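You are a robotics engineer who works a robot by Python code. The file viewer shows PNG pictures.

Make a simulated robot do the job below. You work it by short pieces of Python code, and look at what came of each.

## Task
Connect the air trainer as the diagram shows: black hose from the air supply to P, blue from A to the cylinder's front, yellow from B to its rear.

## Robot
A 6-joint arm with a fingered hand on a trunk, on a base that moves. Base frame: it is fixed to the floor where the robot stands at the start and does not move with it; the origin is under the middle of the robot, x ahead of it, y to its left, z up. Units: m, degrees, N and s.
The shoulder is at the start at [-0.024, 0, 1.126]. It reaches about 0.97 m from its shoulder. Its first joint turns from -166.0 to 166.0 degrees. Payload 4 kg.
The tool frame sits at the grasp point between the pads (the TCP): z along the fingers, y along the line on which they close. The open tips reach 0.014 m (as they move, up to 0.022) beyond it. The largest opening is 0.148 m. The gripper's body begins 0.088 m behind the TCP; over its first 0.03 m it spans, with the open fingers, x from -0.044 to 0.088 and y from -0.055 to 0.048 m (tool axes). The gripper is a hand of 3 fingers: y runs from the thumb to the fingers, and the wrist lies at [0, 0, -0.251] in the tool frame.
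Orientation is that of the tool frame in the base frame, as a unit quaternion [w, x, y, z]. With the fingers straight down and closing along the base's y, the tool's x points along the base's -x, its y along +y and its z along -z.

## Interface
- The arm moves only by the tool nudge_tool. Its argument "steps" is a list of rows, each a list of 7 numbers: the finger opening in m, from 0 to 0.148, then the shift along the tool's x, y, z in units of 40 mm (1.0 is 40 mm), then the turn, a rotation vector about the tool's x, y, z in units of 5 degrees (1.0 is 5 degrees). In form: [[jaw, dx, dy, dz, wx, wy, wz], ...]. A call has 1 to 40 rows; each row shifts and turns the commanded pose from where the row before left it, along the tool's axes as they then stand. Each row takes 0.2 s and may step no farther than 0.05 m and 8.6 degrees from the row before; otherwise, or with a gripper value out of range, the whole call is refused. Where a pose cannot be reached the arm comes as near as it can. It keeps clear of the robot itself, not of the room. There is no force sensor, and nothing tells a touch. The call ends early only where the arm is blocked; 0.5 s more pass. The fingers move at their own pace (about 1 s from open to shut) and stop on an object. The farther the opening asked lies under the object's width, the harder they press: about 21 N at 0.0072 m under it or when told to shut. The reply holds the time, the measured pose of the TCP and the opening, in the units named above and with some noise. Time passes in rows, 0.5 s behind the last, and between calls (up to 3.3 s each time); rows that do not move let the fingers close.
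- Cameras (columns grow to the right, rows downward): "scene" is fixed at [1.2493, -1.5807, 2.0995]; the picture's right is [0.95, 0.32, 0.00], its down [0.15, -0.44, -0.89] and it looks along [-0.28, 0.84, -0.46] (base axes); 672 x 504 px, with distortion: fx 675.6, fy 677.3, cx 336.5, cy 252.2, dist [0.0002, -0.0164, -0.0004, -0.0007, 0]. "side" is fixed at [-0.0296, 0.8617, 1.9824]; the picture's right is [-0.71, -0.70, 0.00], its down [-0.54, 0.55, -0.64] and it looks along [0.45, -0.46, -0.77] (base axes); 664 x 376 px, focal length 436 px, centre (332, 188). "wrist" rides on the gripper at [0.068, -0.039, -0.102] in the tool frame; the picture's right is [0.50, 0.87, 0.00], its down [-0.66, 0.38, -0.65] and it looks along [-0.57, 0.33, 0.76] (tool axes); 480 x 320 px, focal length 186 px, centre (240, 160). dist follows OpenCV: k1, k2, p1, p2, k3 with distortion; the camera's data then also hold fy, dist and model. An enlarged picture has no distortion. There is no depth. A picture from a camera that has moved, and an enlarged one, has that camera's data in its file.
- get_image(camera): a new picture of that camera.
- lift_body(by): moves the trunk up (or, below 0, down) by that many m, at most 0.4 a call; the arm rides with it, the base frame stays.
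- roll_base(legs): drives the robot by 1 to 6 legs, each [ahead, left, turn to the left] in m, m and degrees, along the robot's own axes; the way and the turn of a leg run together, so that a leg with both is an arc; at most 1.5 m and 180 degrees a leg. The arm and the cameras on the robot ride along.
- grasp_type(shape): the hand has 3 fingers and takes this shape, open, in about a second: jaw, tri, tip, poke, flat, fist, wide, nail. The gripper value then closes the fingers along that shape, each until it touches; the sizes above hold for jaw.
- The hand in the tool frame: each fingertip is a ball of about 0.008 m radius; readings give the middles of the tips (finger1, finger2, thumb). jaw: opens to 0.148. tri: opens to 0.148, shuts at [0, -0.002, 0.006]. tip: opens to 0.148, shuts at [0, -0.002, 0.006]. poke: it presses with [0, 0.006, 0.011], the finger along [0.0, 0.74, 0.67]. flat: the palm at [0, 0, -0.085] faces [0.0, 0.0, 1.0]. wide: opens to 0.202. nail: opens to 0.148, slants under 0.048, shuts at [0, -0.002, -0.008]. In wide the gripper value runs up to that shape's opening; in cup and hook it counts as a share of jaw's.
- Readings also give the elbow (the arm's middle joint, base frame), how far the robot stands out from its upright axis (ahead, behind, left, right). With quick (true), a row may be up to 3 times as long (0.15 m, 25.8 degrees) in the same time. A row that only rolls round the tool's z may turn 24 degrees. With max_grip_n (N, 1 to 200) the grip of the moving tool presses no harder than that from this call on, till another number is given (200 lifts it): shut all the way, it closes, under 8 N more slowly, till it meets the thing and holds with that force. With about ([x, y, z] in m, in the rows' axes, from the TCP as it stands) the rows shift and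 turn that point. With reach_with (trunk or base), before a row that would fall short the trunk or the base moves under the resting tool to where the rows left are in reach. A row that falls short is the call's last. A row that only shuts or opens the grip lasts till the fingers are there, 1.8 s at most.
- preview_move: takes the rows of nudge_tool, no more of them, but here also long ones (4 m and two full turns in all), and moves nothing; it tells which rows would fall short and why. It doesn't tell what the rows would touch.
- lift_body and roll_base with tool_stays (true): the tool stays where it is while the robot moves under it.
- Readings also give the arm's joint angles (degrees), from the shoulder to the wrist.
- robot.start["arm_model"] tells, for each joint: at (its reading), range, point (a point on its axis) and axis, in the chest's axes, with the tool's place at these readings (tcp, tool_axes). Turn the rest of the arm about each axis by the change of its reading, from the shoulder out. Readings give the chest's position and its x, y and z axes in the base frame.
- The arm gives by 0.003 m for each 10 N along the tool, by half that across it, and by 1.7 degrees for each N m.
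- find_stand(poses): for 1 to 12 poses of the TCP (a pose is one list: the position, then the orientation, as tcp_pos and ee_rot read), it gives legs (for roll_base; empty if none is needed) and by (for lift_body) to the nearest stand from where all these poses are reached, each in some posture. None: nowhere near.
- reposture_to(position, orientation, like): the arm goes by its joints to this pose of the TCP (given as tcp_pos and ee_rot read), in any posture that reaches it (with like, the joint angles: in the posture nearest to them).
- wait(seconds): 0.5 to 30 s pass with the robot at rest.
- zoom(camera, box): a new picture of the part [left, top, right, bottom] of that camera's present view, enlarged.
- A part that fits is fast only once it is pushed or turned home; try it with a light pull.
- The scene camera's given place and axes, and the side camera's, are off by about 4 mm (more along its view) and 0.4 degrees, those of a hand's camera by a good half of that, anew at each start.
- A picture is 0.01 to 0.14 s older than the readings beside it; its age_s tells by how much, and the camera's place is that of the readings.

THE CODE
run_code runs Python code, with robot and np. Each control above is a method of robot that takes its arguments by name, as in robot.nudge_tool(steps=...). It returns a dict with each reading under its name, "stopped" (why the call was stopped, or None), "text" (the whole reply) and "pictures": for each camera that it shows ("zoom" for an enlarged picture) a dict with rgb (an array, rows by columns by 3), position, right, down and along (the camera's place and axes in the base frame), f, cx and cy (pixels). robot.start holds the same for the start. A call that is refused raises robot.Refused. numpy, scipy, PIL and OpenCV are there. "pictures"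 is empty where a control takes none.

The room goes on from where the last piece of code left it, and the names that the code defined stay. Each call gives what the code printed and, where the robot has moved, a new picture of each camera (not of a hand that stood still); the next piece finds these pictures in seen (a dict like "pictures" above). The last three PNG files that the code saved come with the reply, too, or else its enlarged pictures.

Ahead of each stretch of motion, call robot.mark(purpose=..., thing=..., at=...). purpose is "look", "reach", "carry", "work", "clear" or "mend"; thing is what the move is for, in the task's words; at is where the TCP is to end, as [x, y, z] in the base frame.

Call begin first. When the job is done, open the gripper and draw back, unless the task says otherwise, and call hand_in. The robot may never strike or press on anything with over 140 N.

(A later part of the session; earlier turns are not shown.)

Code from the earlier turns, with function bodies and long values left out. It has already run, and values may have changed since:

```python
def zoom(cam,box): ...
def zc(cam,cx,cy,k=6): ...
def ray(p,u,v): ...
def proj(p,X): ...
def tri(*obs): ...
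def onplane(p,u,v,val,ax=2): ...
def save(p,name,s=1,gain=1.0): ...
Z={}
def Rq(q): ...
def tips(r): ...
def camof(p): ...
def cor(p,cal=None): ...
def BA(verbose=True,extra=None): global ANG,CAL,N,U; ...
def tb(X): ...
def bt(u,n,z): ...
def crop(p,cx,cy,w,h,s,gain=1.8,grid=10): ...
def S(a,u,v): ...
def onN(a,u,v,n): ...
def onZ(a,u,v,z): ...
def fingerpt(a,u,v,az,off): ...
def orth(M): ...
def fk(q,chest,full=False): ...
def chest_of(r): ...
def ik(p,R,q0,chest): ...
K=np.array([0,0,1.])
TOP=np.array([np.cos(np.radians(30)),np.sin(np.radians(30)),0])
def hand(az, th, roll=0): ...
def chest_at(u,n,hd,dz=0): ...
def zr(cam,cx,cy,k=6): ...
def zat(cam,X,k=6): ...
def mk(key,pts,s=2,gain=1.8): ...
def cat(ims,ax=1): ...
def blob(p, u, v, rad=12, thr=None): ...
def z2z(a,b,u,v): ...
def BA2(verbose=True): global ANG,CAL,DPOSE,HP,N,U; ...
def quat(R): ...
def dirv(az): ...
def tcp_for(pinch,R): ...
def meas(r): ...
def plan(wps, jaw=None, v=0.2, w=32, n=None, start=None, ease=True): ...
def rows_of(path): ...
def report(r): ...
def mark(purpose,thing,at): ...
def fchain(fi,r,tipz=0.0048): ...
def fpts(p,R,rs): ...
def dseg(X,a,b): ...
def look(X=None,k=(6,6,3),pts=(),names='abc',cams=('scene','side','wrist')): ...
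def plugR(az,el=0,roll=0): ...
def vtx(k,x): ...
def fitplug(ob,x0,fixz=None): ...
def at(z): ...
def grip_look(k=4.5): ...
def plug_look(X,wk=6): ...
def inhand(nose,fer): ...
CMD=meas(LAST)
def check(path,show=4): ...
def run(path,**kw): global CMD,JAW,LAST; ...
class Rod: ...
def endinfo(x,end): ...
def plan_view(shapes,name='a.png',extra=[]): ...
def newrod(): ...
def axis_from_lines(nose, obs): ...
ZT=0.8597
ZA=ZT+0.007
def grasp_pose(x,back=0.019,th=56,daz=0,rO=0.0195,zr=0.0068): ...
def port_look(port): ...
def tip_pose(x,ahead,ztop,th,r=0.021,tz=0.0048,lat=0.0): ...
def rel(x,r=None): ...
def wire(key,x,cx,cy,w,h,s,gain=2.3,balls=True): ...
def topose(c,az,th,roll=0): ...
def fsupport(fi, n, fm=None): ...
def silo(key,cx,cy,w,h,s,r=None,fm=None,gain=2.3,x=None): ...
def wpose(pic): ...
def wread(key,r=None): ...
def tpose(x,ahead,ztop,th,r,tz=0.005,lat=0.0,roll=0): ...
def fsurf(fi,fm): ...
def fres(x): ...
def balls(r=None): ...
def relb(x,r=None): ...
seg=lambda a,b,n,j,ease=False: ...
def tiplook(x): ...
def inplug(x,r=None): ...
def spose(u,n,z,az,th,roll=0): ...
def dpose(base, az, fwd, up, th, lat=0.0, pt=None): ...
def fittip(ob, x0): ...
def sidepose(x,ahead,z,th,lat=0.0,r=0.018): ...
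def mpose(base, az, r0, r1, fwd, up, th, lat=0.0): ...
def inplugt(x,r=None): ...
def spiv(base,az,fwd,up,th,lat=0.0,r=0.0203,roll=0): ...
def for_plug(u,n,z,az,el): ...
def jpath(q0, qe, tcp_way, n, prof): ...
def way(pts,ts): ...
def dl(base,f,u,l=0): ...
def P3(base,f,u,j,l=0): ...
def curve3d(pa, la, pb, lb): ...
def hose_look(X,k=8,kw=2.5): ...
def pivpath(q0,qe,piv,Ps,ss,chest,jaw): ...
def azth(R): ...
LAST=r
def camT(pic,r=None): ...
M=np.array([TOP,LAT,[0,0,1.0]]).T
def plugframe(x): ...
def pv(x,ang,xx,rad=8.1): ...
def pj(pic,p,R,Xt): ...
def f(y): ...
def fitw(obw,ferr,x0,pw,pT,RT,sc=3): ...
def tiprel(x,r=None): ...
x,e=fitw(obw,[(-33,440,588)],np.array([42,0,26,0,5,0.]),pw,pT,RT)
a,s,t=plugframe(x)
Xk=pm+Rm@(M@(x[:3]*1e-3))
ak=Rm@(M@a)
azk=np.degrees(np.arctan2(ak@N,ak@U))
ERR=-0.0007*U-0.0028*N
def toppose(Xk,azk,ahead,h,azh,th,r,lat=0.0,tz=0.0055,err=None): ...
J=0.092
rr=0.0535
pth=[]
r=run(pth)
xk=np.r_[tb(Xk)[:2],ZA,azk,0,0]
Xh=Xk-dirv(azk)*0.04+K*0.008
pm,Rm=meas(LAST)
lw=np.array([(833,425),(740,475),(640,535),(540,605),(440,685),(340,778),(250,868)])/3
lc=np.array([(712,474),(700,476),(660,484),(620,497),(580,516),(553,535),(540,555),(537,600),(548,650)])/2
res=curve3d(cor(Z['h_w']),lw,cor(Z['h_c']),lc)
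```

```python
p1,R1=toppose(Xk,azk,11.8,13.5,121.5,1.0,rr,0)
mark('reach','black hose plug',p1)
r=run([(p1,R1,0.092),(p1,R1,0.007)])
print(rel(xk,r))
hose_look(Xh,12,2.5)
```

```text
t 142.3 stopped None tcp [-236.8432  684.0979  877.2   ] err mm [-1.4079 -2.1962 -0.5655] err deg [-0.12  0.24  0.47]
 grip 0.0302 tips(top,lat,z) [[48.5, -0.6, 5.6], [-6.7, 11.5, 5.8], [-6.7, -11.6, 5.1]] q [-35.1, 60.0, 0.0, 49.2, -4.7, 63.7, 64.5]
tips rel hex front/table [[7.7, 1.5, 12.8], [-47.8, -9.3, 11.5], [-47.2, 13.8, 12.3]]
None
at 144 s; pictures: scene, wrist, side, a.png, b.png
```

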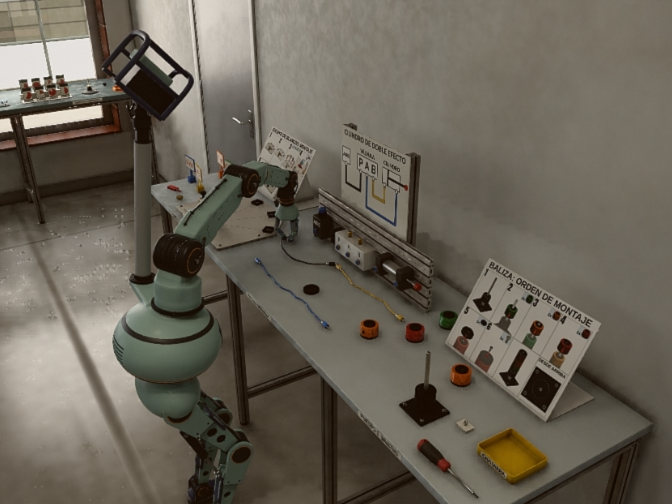

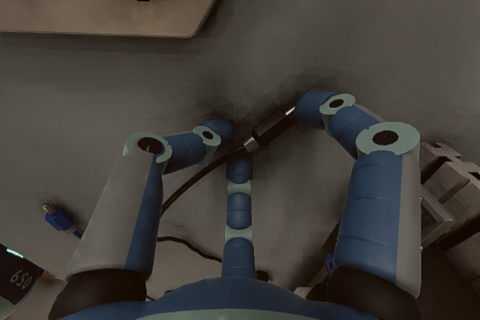

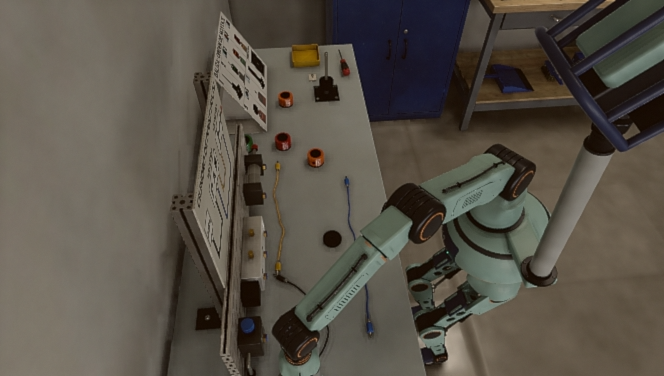

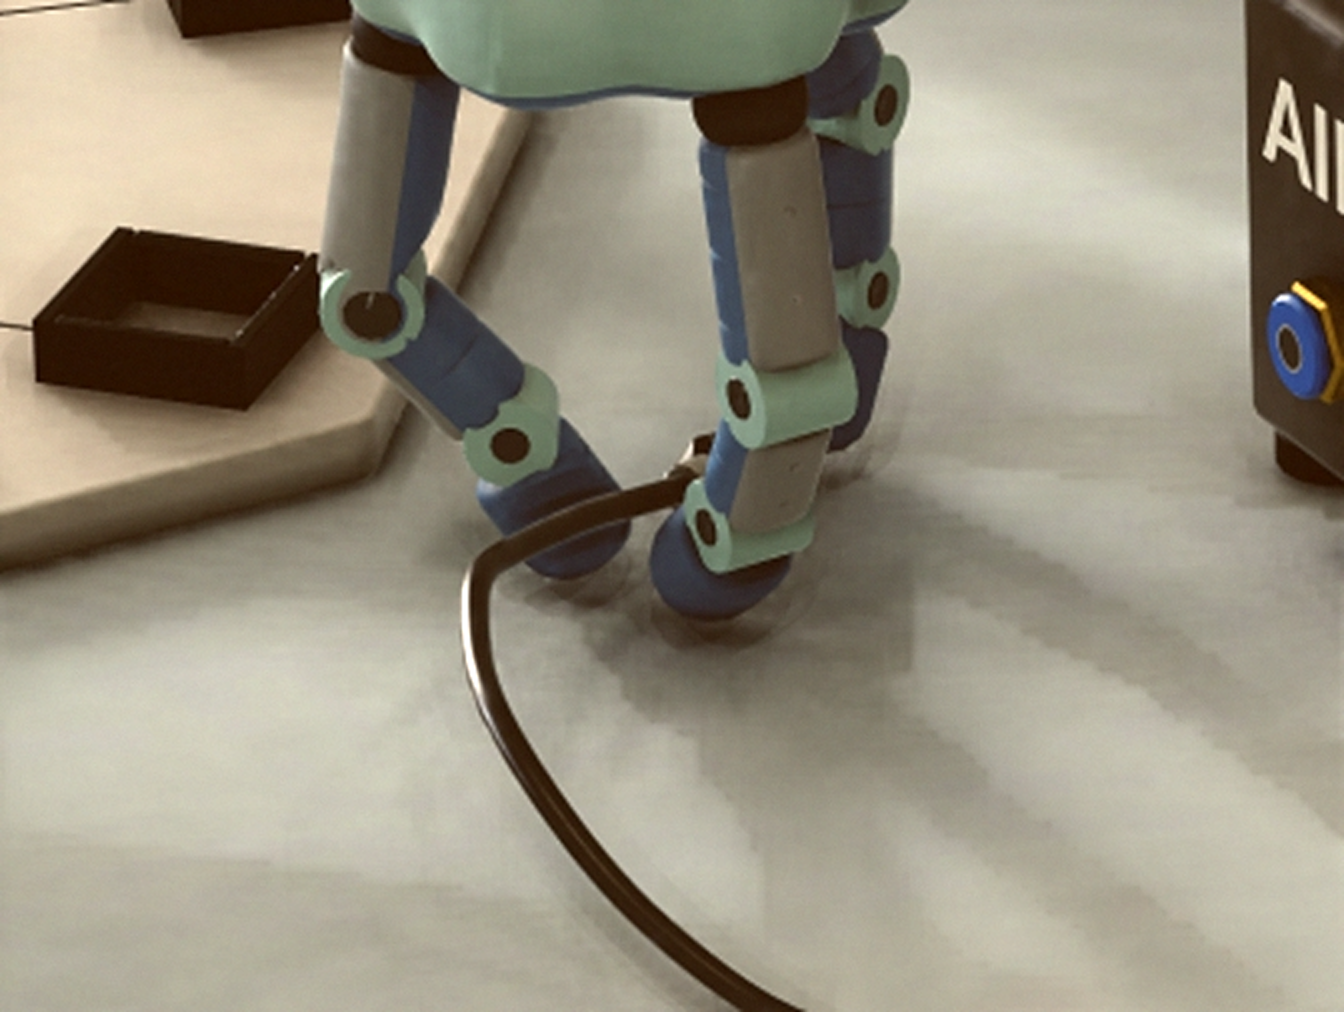

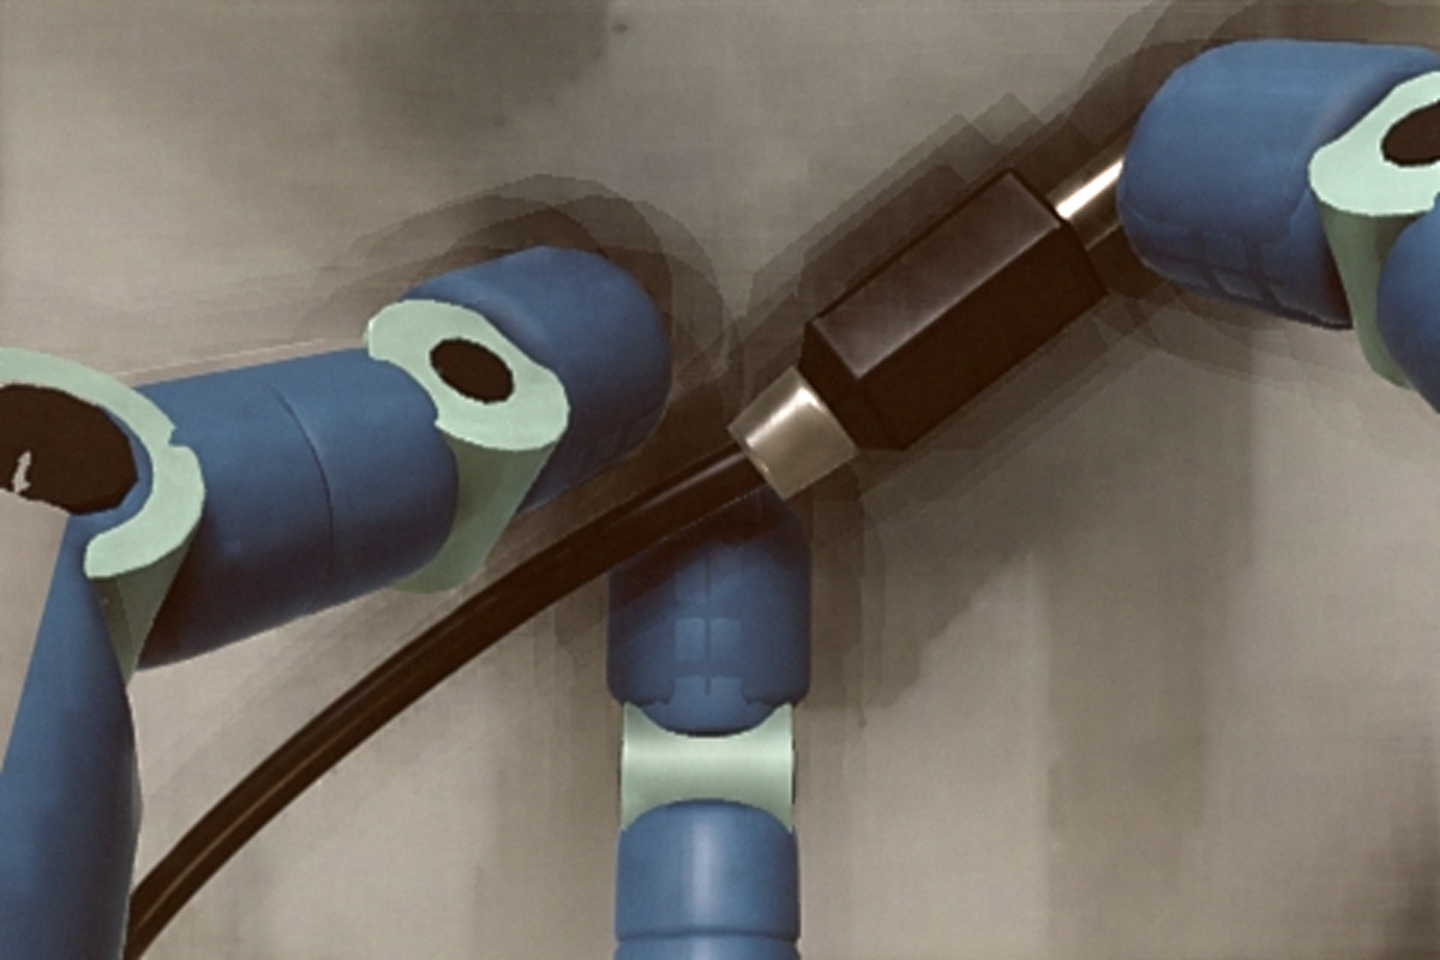

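```python
r=robot.wait(seconds=0.5); LAST=r
print(r['t'], r['grip_width'], np.round(np.array(r['fingertips'])@M*1e3,1))
pm,Rm=meas(LAST)
Xp=pm+Rm@(0.02*TOP+np.array([0,0,0.004]))
Z['p_w']=zat('wrist',Xp,3.5); save(Z['p_w'],'b.png',3,3.0)
```

```text
146.8 0.0302 [[ 48.5  -0.6   5.6]
 [ -6.7  11.5   5.8]
 [ -6.7 -11.6   5.1]]
at 148 s; pictures: scene, wrist, side, b.png
```

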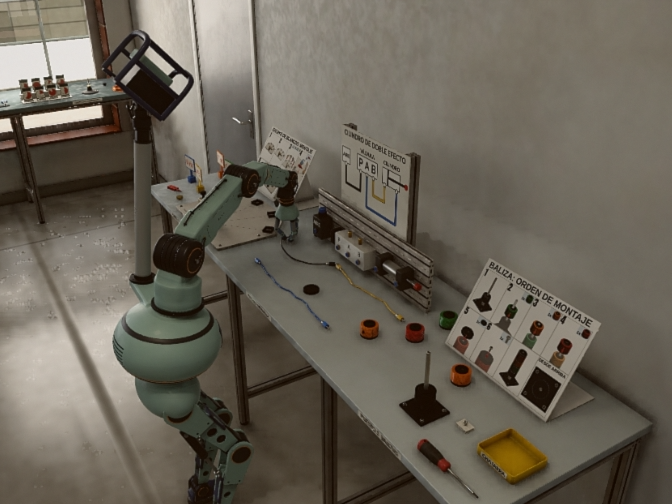

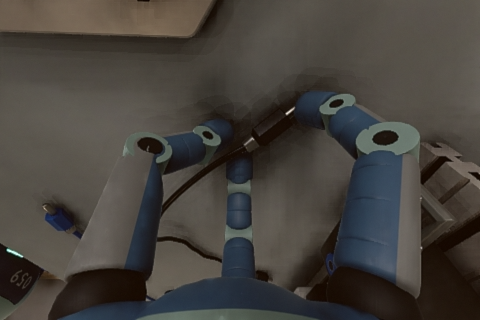

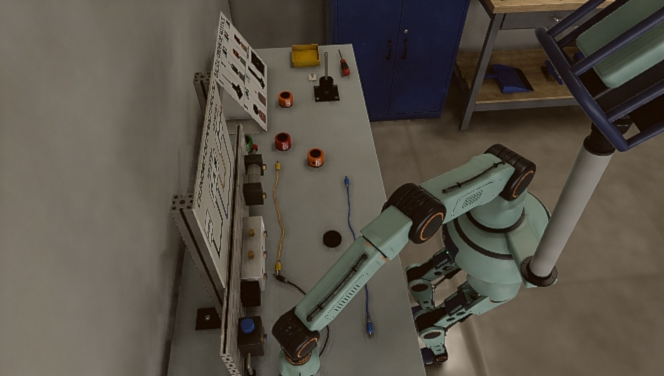

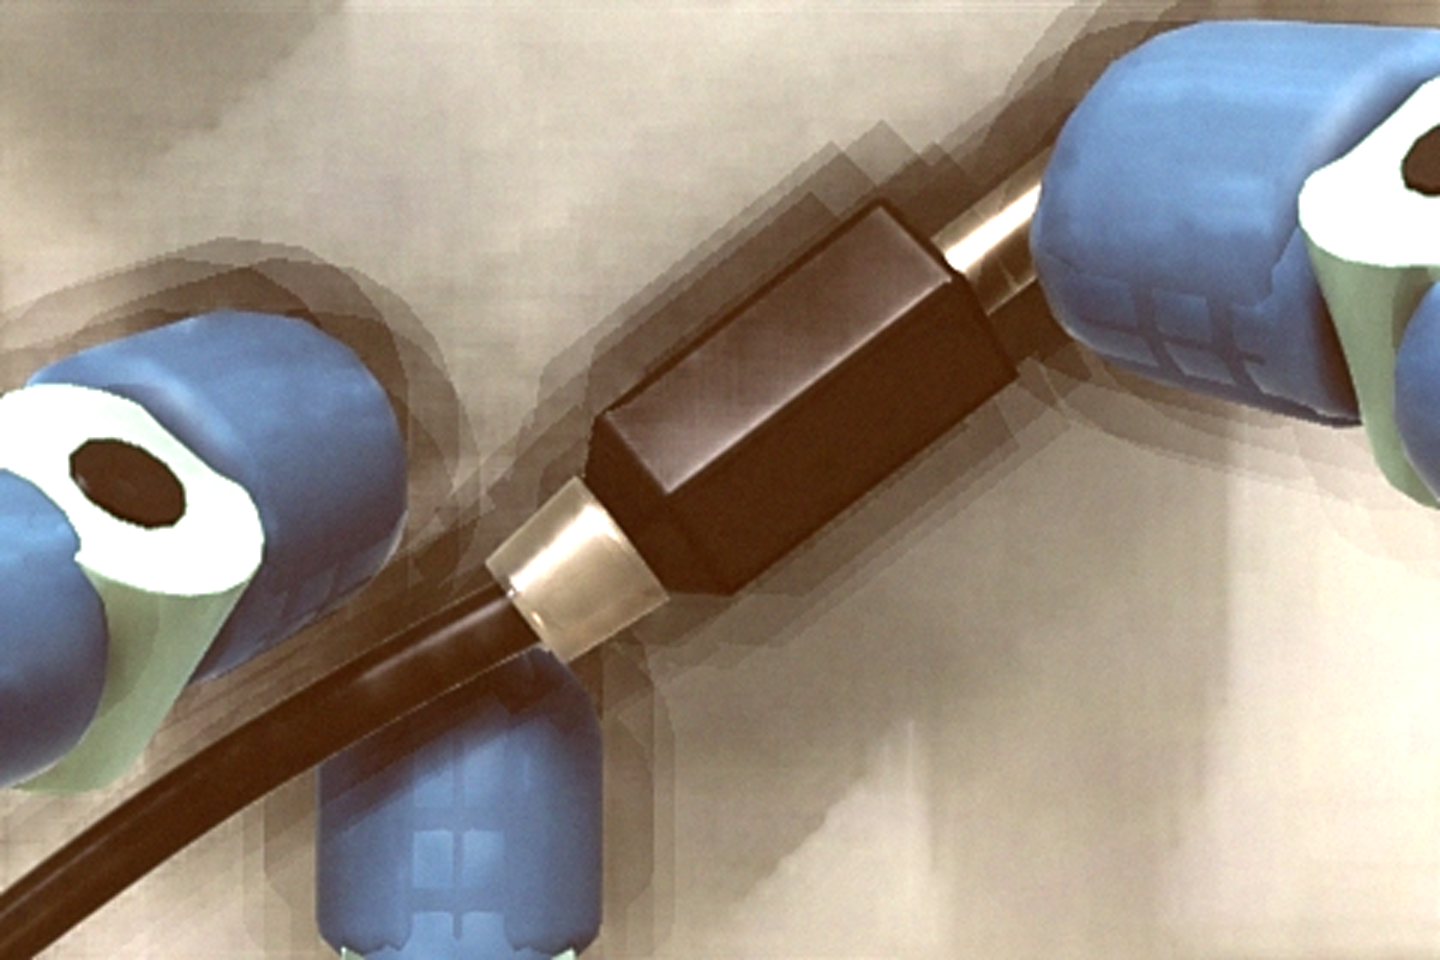

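```python
def qnow(r=None): 
    r=r or LAST
    return np.array(r['joint angles'] if 'joint angles' in r else r['joint_angles'],float)
ch=chest_of(LAST)
qc=ik(CMD[0],CMD[1],qnow(),ch)[0]
piv=-0.0056*TOP+np.array([0,0,0.0055])
Pv=CMD[0]+CMD[1]@piv; print((Pv[2]-ZT)*1e3)
Pe=Pv-dirv(122)*0.003-K*0.001
Re=hand(122.5,57); qe=ik(Pe-Re@piv,Re,np.array([-34.5,46.5,0,106.7,4.9,-36.7,52.9]),ch)[0]
ss=np.array([0.15,0.33,0.52,0.72,0.9,1.0]); ex=np.array([0.5,1.5,1.5,1.3,0.7,0])*1e-3
Ps=[Pv+(Pe-Pv)*s+K*e for s,e in zip(ss,ex)]
pth,qs=pivpath(qc,qe,piv,Ps,ss,ch,0.003)
for (p,R,j),q in zip(pth,qs): print(np.array(azth(R)),np.round(q,1))
pv_=robot.preview_move(steps=rows_of(pth))['text']; print(pv_)
assert 'every row is in reach' in pv_
mark('reach','black hose plug',pth[-1][0])
r=run([(CMD[0],CMD[1],0.003)])
T3=np.array(r['fingertips'])@M*1e3
gap=np.linalg.norm(T3[1]-T3[2]); print('gap',gap)
if gap<20.6 and T3[0,0]>40:
    r=run(pth,quick=True)
print(rel(xk,r))
hose_look(Xh,12,2.5)
```

```text
12.468562779556546
[122.4   8.4  -1.9] [-34.3  53.5   0.   62.9  -3.3  48.9  62.9]
[123.1  18.3  -3.4] [-33.6  47.5   0.   77.2  -1.4  30.7  60.7]
[123.5  29.2  -3.8] [-33.3  43.7   0.   89.4   0.7  11.4  58.4]
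[123.5  40.8  -3. ] [-33.6  42.5   0.   99.3   2.8  -8.9  56. ]
[123.   51.2  -1.3] [-34.2  43.9   0.  105.7   4.7 -27.1  53.8]
[122.5  57.   -0. ] [-34.7  45.6   0.  108.1   5.8 -37.2  52.6]
every row is in reach
fingertips at the last pose, as now bent (base frame): [[0.259, 0.697, 0.916], [0.267, 0.665, 0.871], [0.244, 0.668, 0.871]]
t 155.8 stopped None tcp [-236.8432  684.0979  877.2   ] err mm [-1.4079 -2.1962 -0.5655] err deg [-0.12  0.24  0.47]
 grip 0.0302 tips(top,lat,z) [[48.5, -0.6, 5.6], [-6.7, 11.5, 5.8], [-6.7, -11.6, 5.1]] q [-35.1, 60.0, 0.0, 49.2, -4.7, 63.7, 64.5]
gap 23.13114783144148
tips rel hex front/table [[7.7, 1.5, 12.8], [-47.8, -9.3, 11.5], [-47.2, 13.8, 12.3]]
None
at 158 s; pictures: scene, wrist, side, a.png, b.png
```

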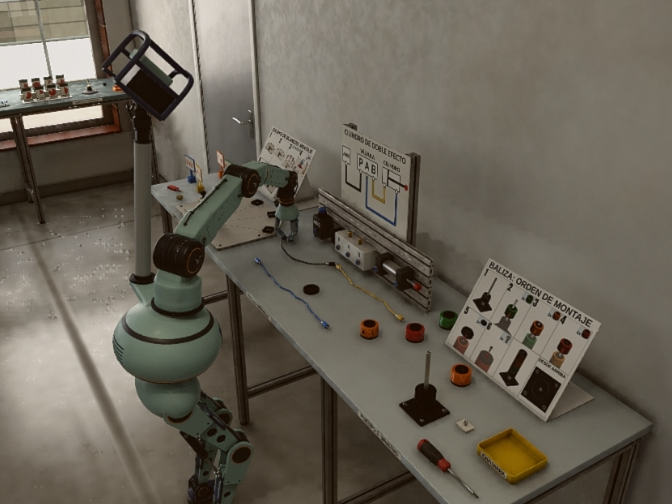

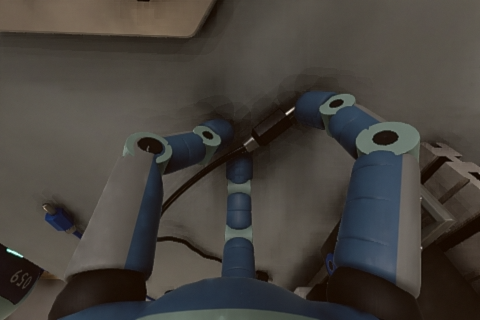

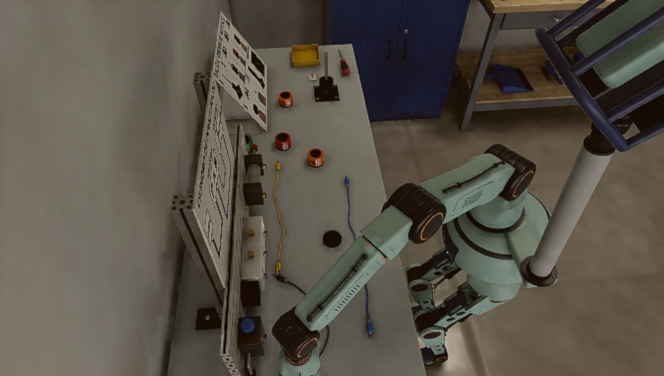

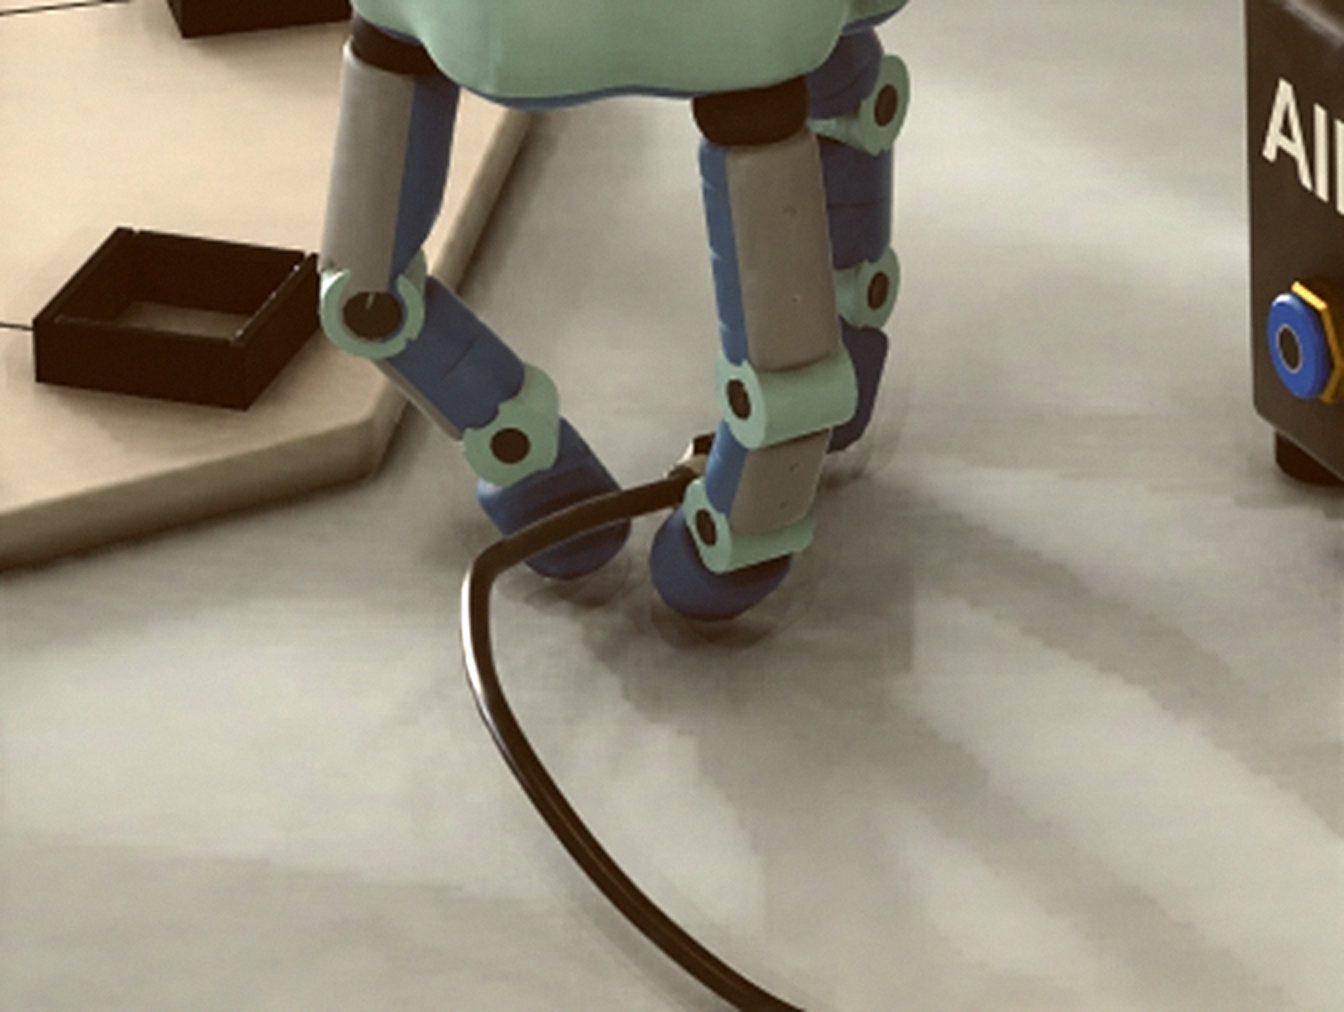

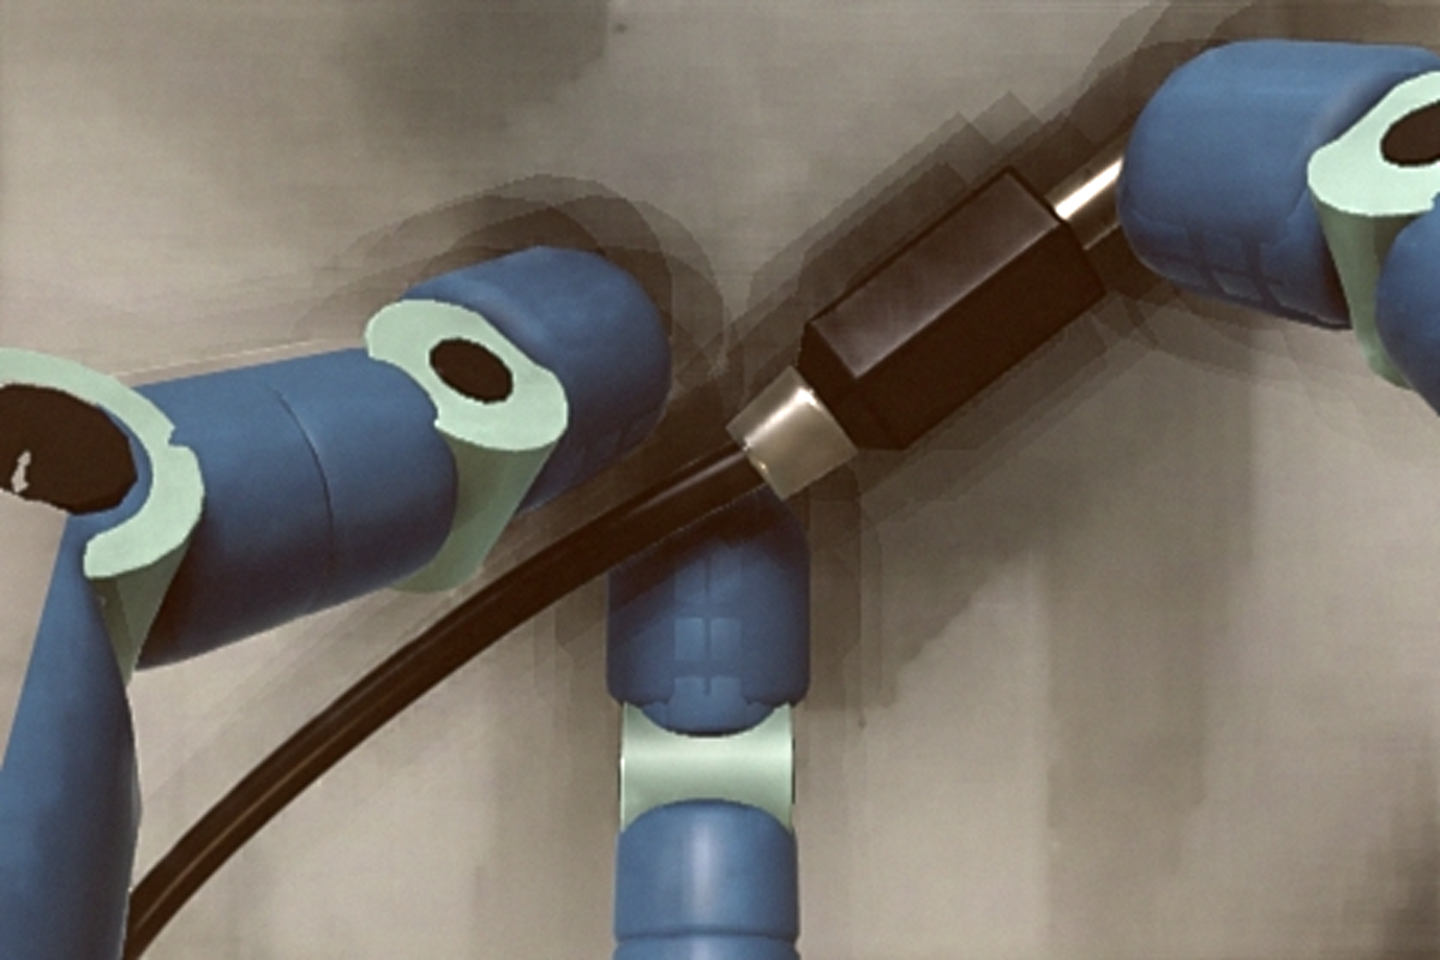

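```python
Tt=CMD[0]+CMD[1]@(0.0485*TOP+np.array([0,0,0.0056]))
R1=hand(121.5,2.4); p1=Tt-R1@(0.0485*TOP+np.array([0,0,0.0056]))
mark('reach','black hose plug',p1)
r=run([(p1,R1,0.003),(p1,R1,0.0)])
print(rel(xk,r))
hose_look(Xh,12,2.5)
```

```text
t 163.9 stopped None tcp [-235.4093  683.4703  877.8   ] err mm [-0.0271 -2.7372  1.2231] err deg [-0.22  0.07  0.32]
 grip 0.0265 tips(top,lat,z) [[46.2, 0.0, 6.0], [-5.8, 10.8, 5.2], [-6.1, -8.8, 4.9]] q [-35.1, 58.7, 0.0, 52.2, -4.9, 60.8, 64.7]
tips rel hex front/table [[4.2, -0.1, 13.9], [-48.0, -9.5, 12.6], [-47.9, 10.2, 13.0]]
None
at 166 s; pictures: scene, wrist, side, a.png, b.png
```

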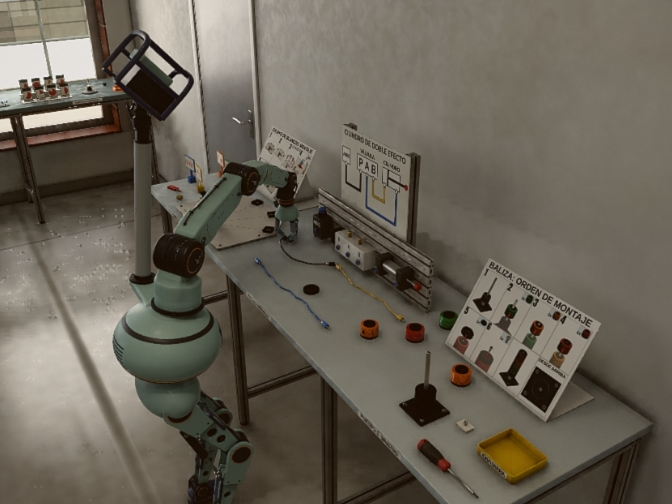

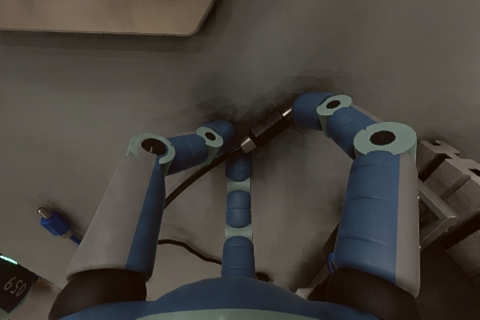

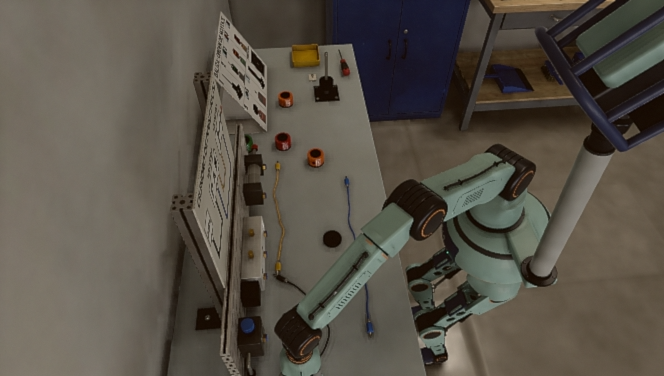

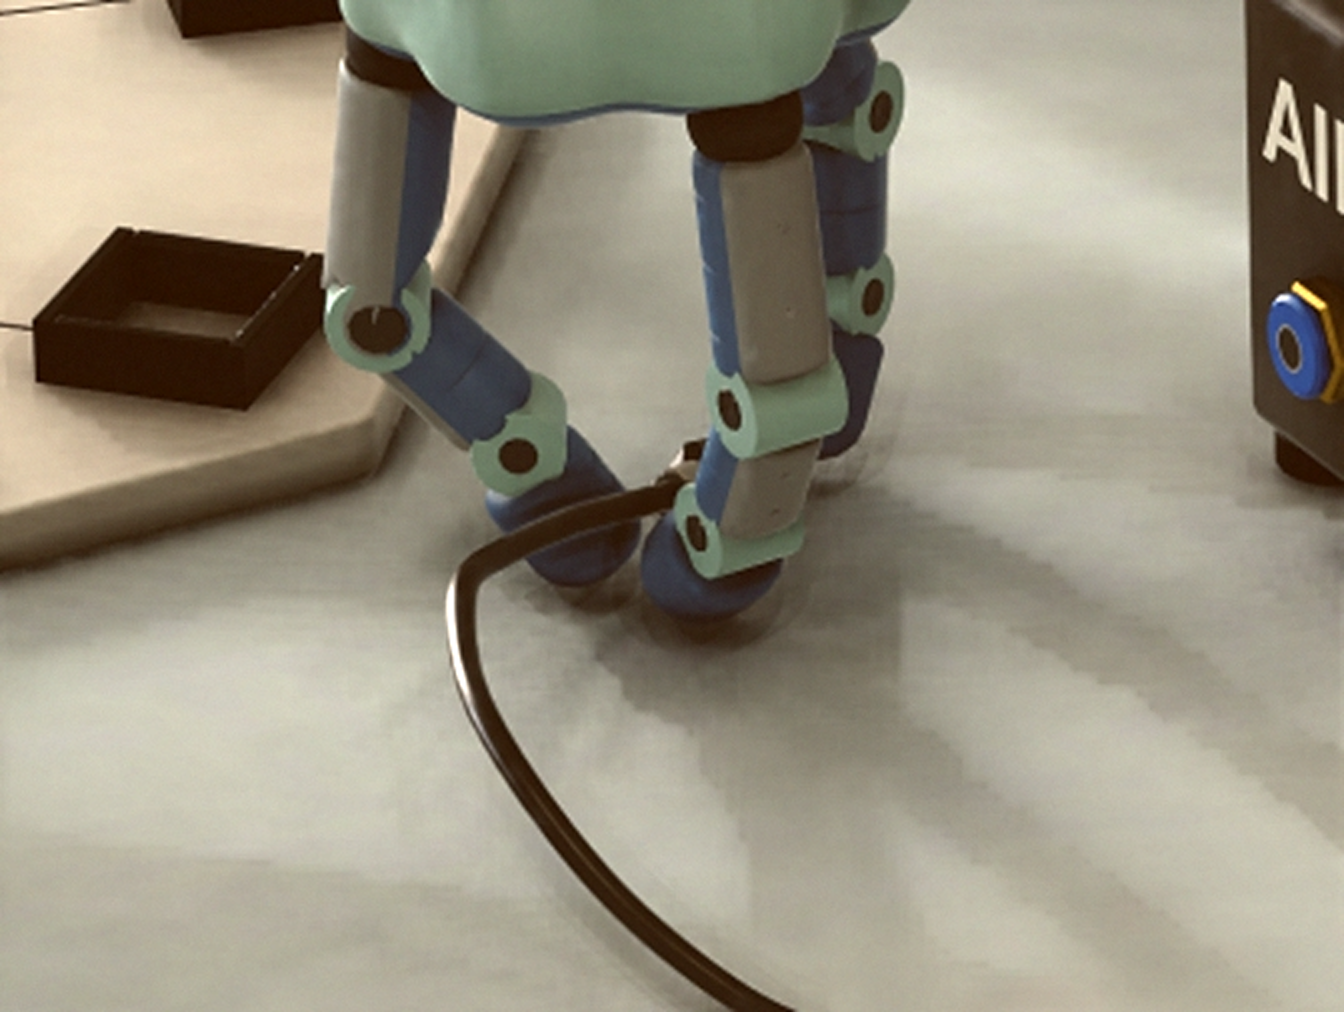

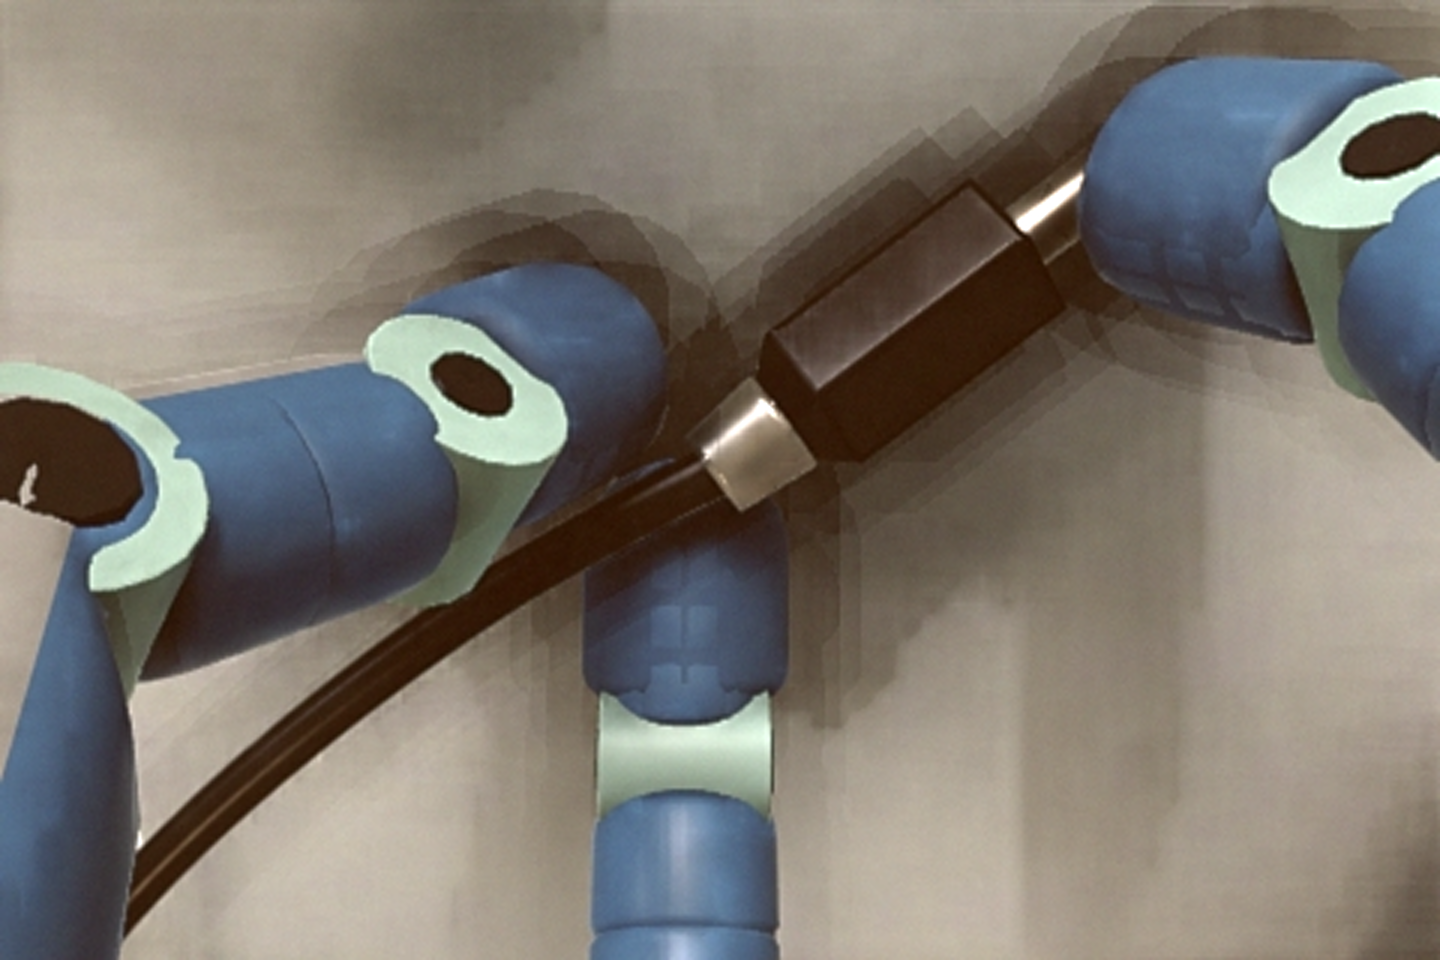

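```python
ch=chest_of(LAST)
qc=ik(CMD[0],CMD[1],qnow(),ch)[0]
piv=-0.005*TOP+np.array([0,0,0.0055])
Pv=CMD[0]+CMD[1]@piv; print((Pv[2]-ZT)*1e3)
Pe=Pv-dirv(122)*0.003
Re=hand(122.5,57); qe=ik(Pe-Re@piv,Re,np.array([-34.5,46.5,0,106.7,4.9,-36.7,52.9]),ch)[0]
ss=np.array([0.15,0.33,0.52,0.72,0.9,1.0]); ex=np.array([0.5,1.5,1.5,1.3,0.7,0])*1e-3
Ps=[Pv+(Pe-Pv)*s+K*e for s,e in zip(ss,ex)]
pth,qs=pivpath(qc,qe,piv,Ps,ss,ch,0.004)
print([round(q[5],1) for q in qs])
mark('reach','black hose plug',pth[-1][0])
r=run([(CMD[0],CMD[1],0.004)],max_grip_n=3)
T3=np.array(r['fingertips'])@M*1e3
gap=np.linalg.norm(T3[1]-T3[2]); print('gap',gap)
if gap<19.0 and T3[0,0]>39:
    r=run(pth,quick=True,max_grip_n=1.5)
print(rel(xk,r))
hose_look(Xh,12,2.5)
```

```text
11.172318006795635
[np.float64(46.3), np.float64(28.6), np.float64(9.9), np.float64(-9.7), np.float64(-27.4), np.float64(-37.3)]
t 167.3 stopped None tcp [-235.3453  683.3935  877.5   ] err mm [ 0.0369 -2.814   0.9231] err deg [-0.22  0.07  0.32]
 grip 0.0265 tips(top,lat,z) [[44.3, 0.1, 4.9], [-5.4, 9.1, 3.8], [-4.8, -8.8, 3.9]] q [-35.1, 58.7, 0.0, 52.2, -4.9, 60.8, 64.7]
gap 17.872045210327776
t 169.2 stopped None tcp [-230.9421  674.8271  877.9   ] err mm [-0.6547 -3.1795 -0.1612] err deg [-0.07  0.24  0.09]
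 grip 0.0159 tips(top,lat,z) [[32.2, -0.2, 5.6], [-5.8, 9.1, 5.5], [-4.8, -9.3, 5.9]] q [-34.9, 45.7, 0.0, 108.5, 5.7, -37.6, 52.8]
tips rel hex front/table [[-29.6, 2.0, 42.2], [-50.5, -6.9, 10.3], [-49.4, 11.5, 11.0]]
None
at 169 s; pictures: scene, wrist, side, a.png, b.png
```

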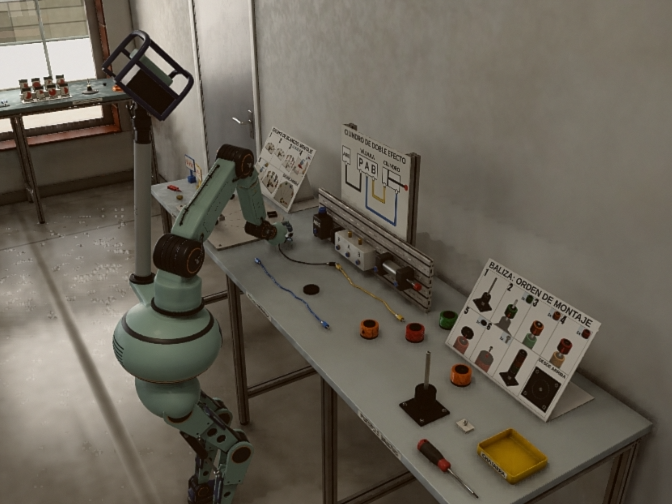

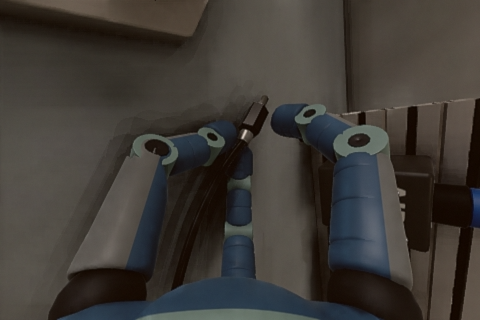

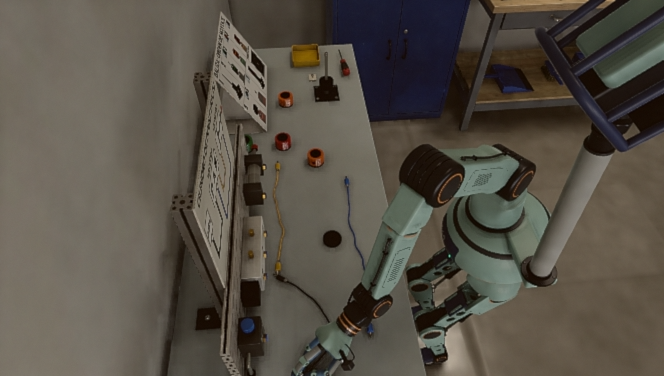

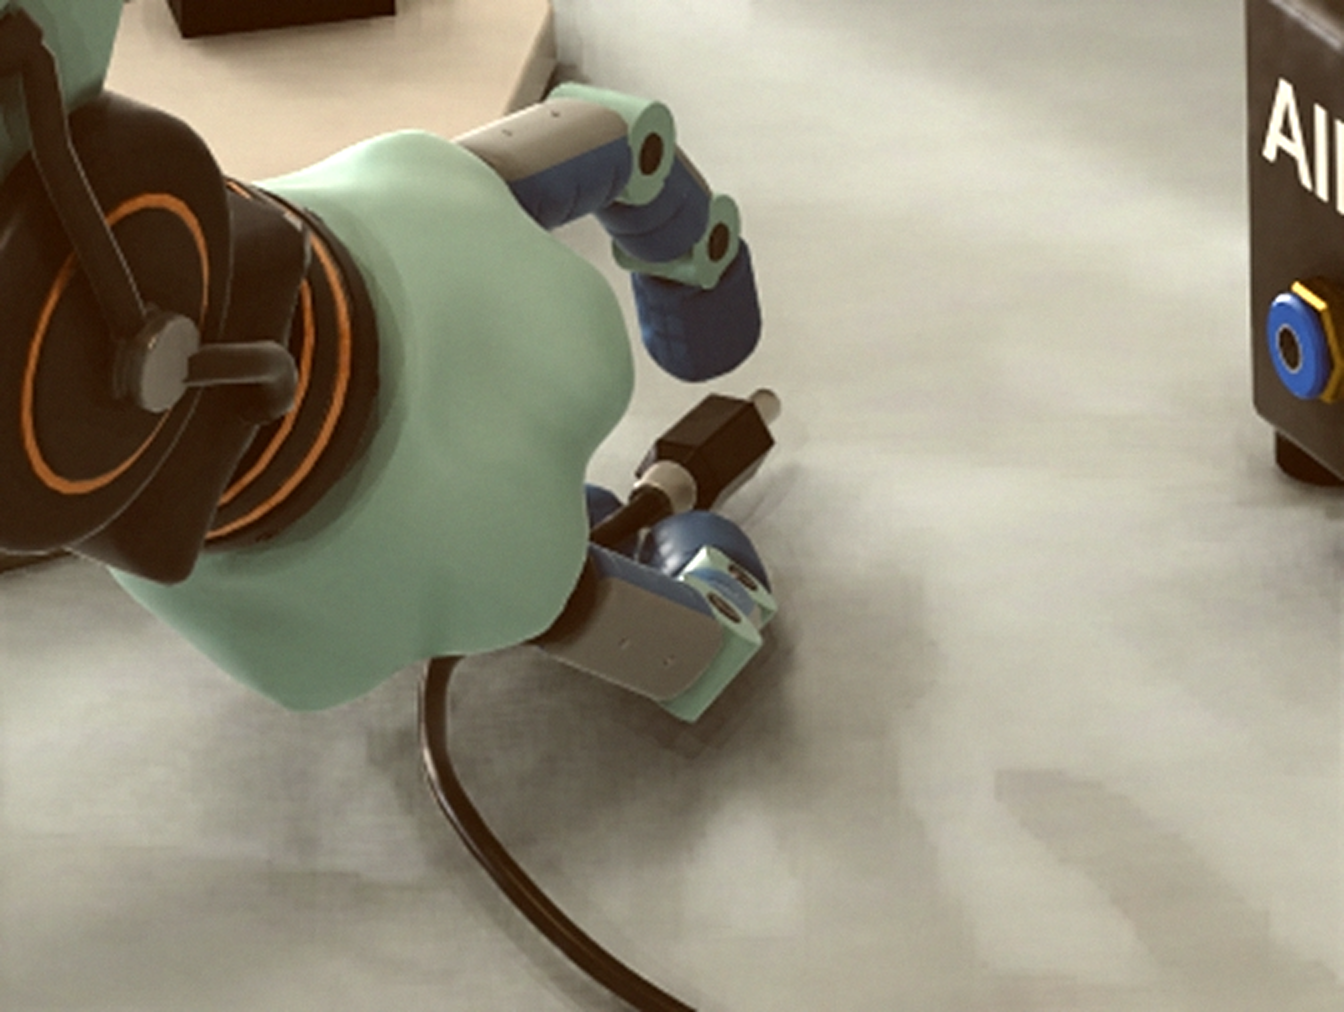

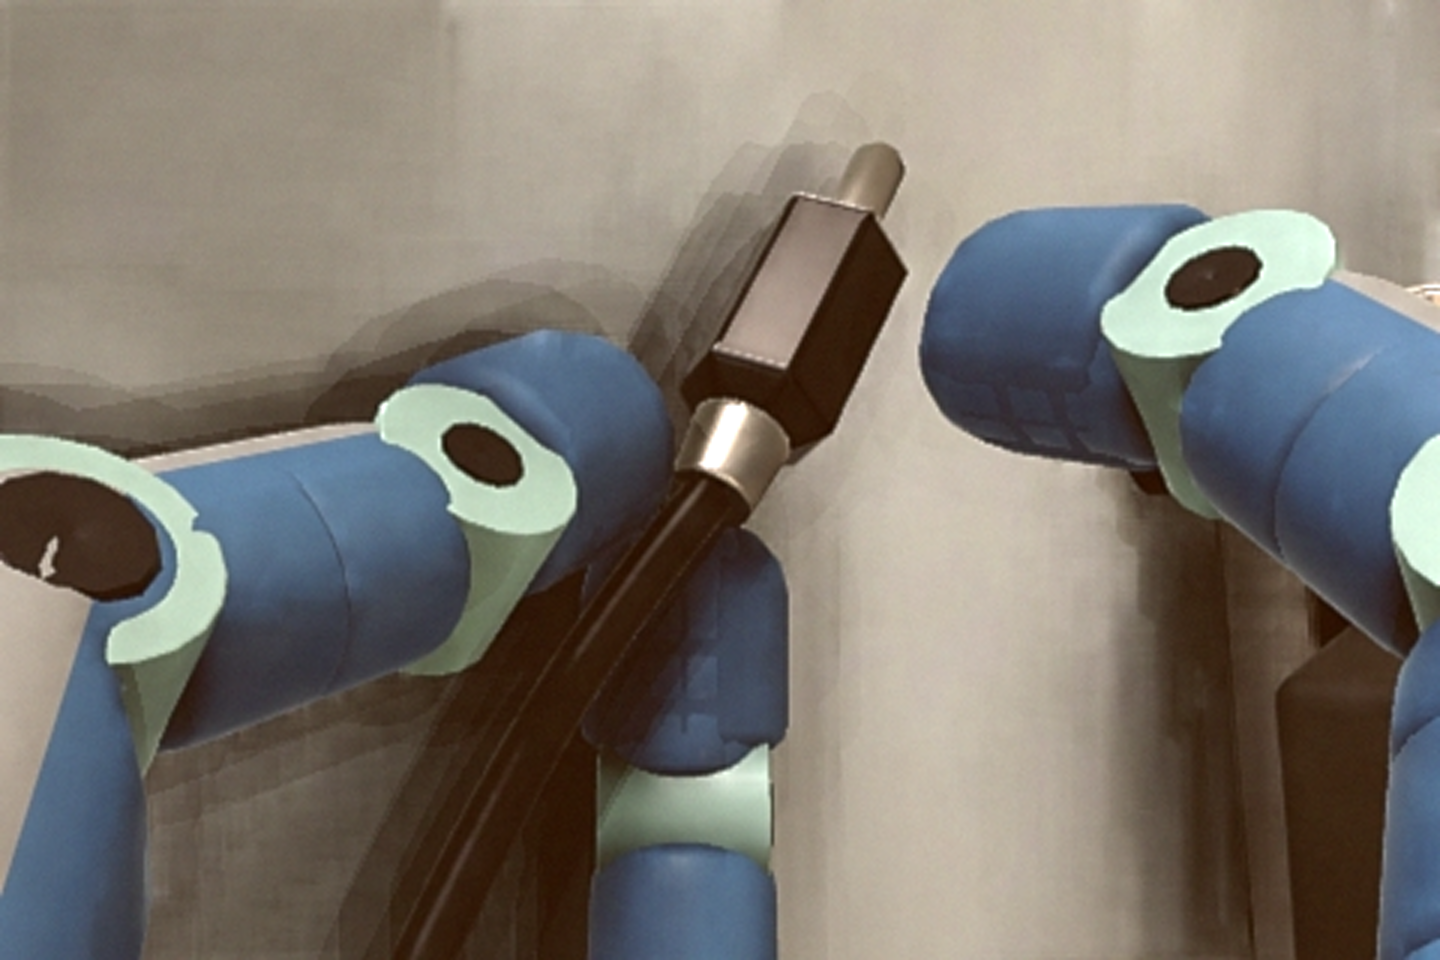

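```python
r=robot.wait(seconds=1.5); LAST=r
print(r['t'], r['grip_width'], np.round(np.array(r['fingertips'])@M*1e3,1))
hose_look(Xh,12,2.5)
```

```text
170.7 0.0066 [[13.7 -0.4  5.8]
 [-5.8  9.1  5.5]
 [-4.8 -9.3  5.9]]
at 171 s; pictures: scene, wrist, side, a.png, b.png
```

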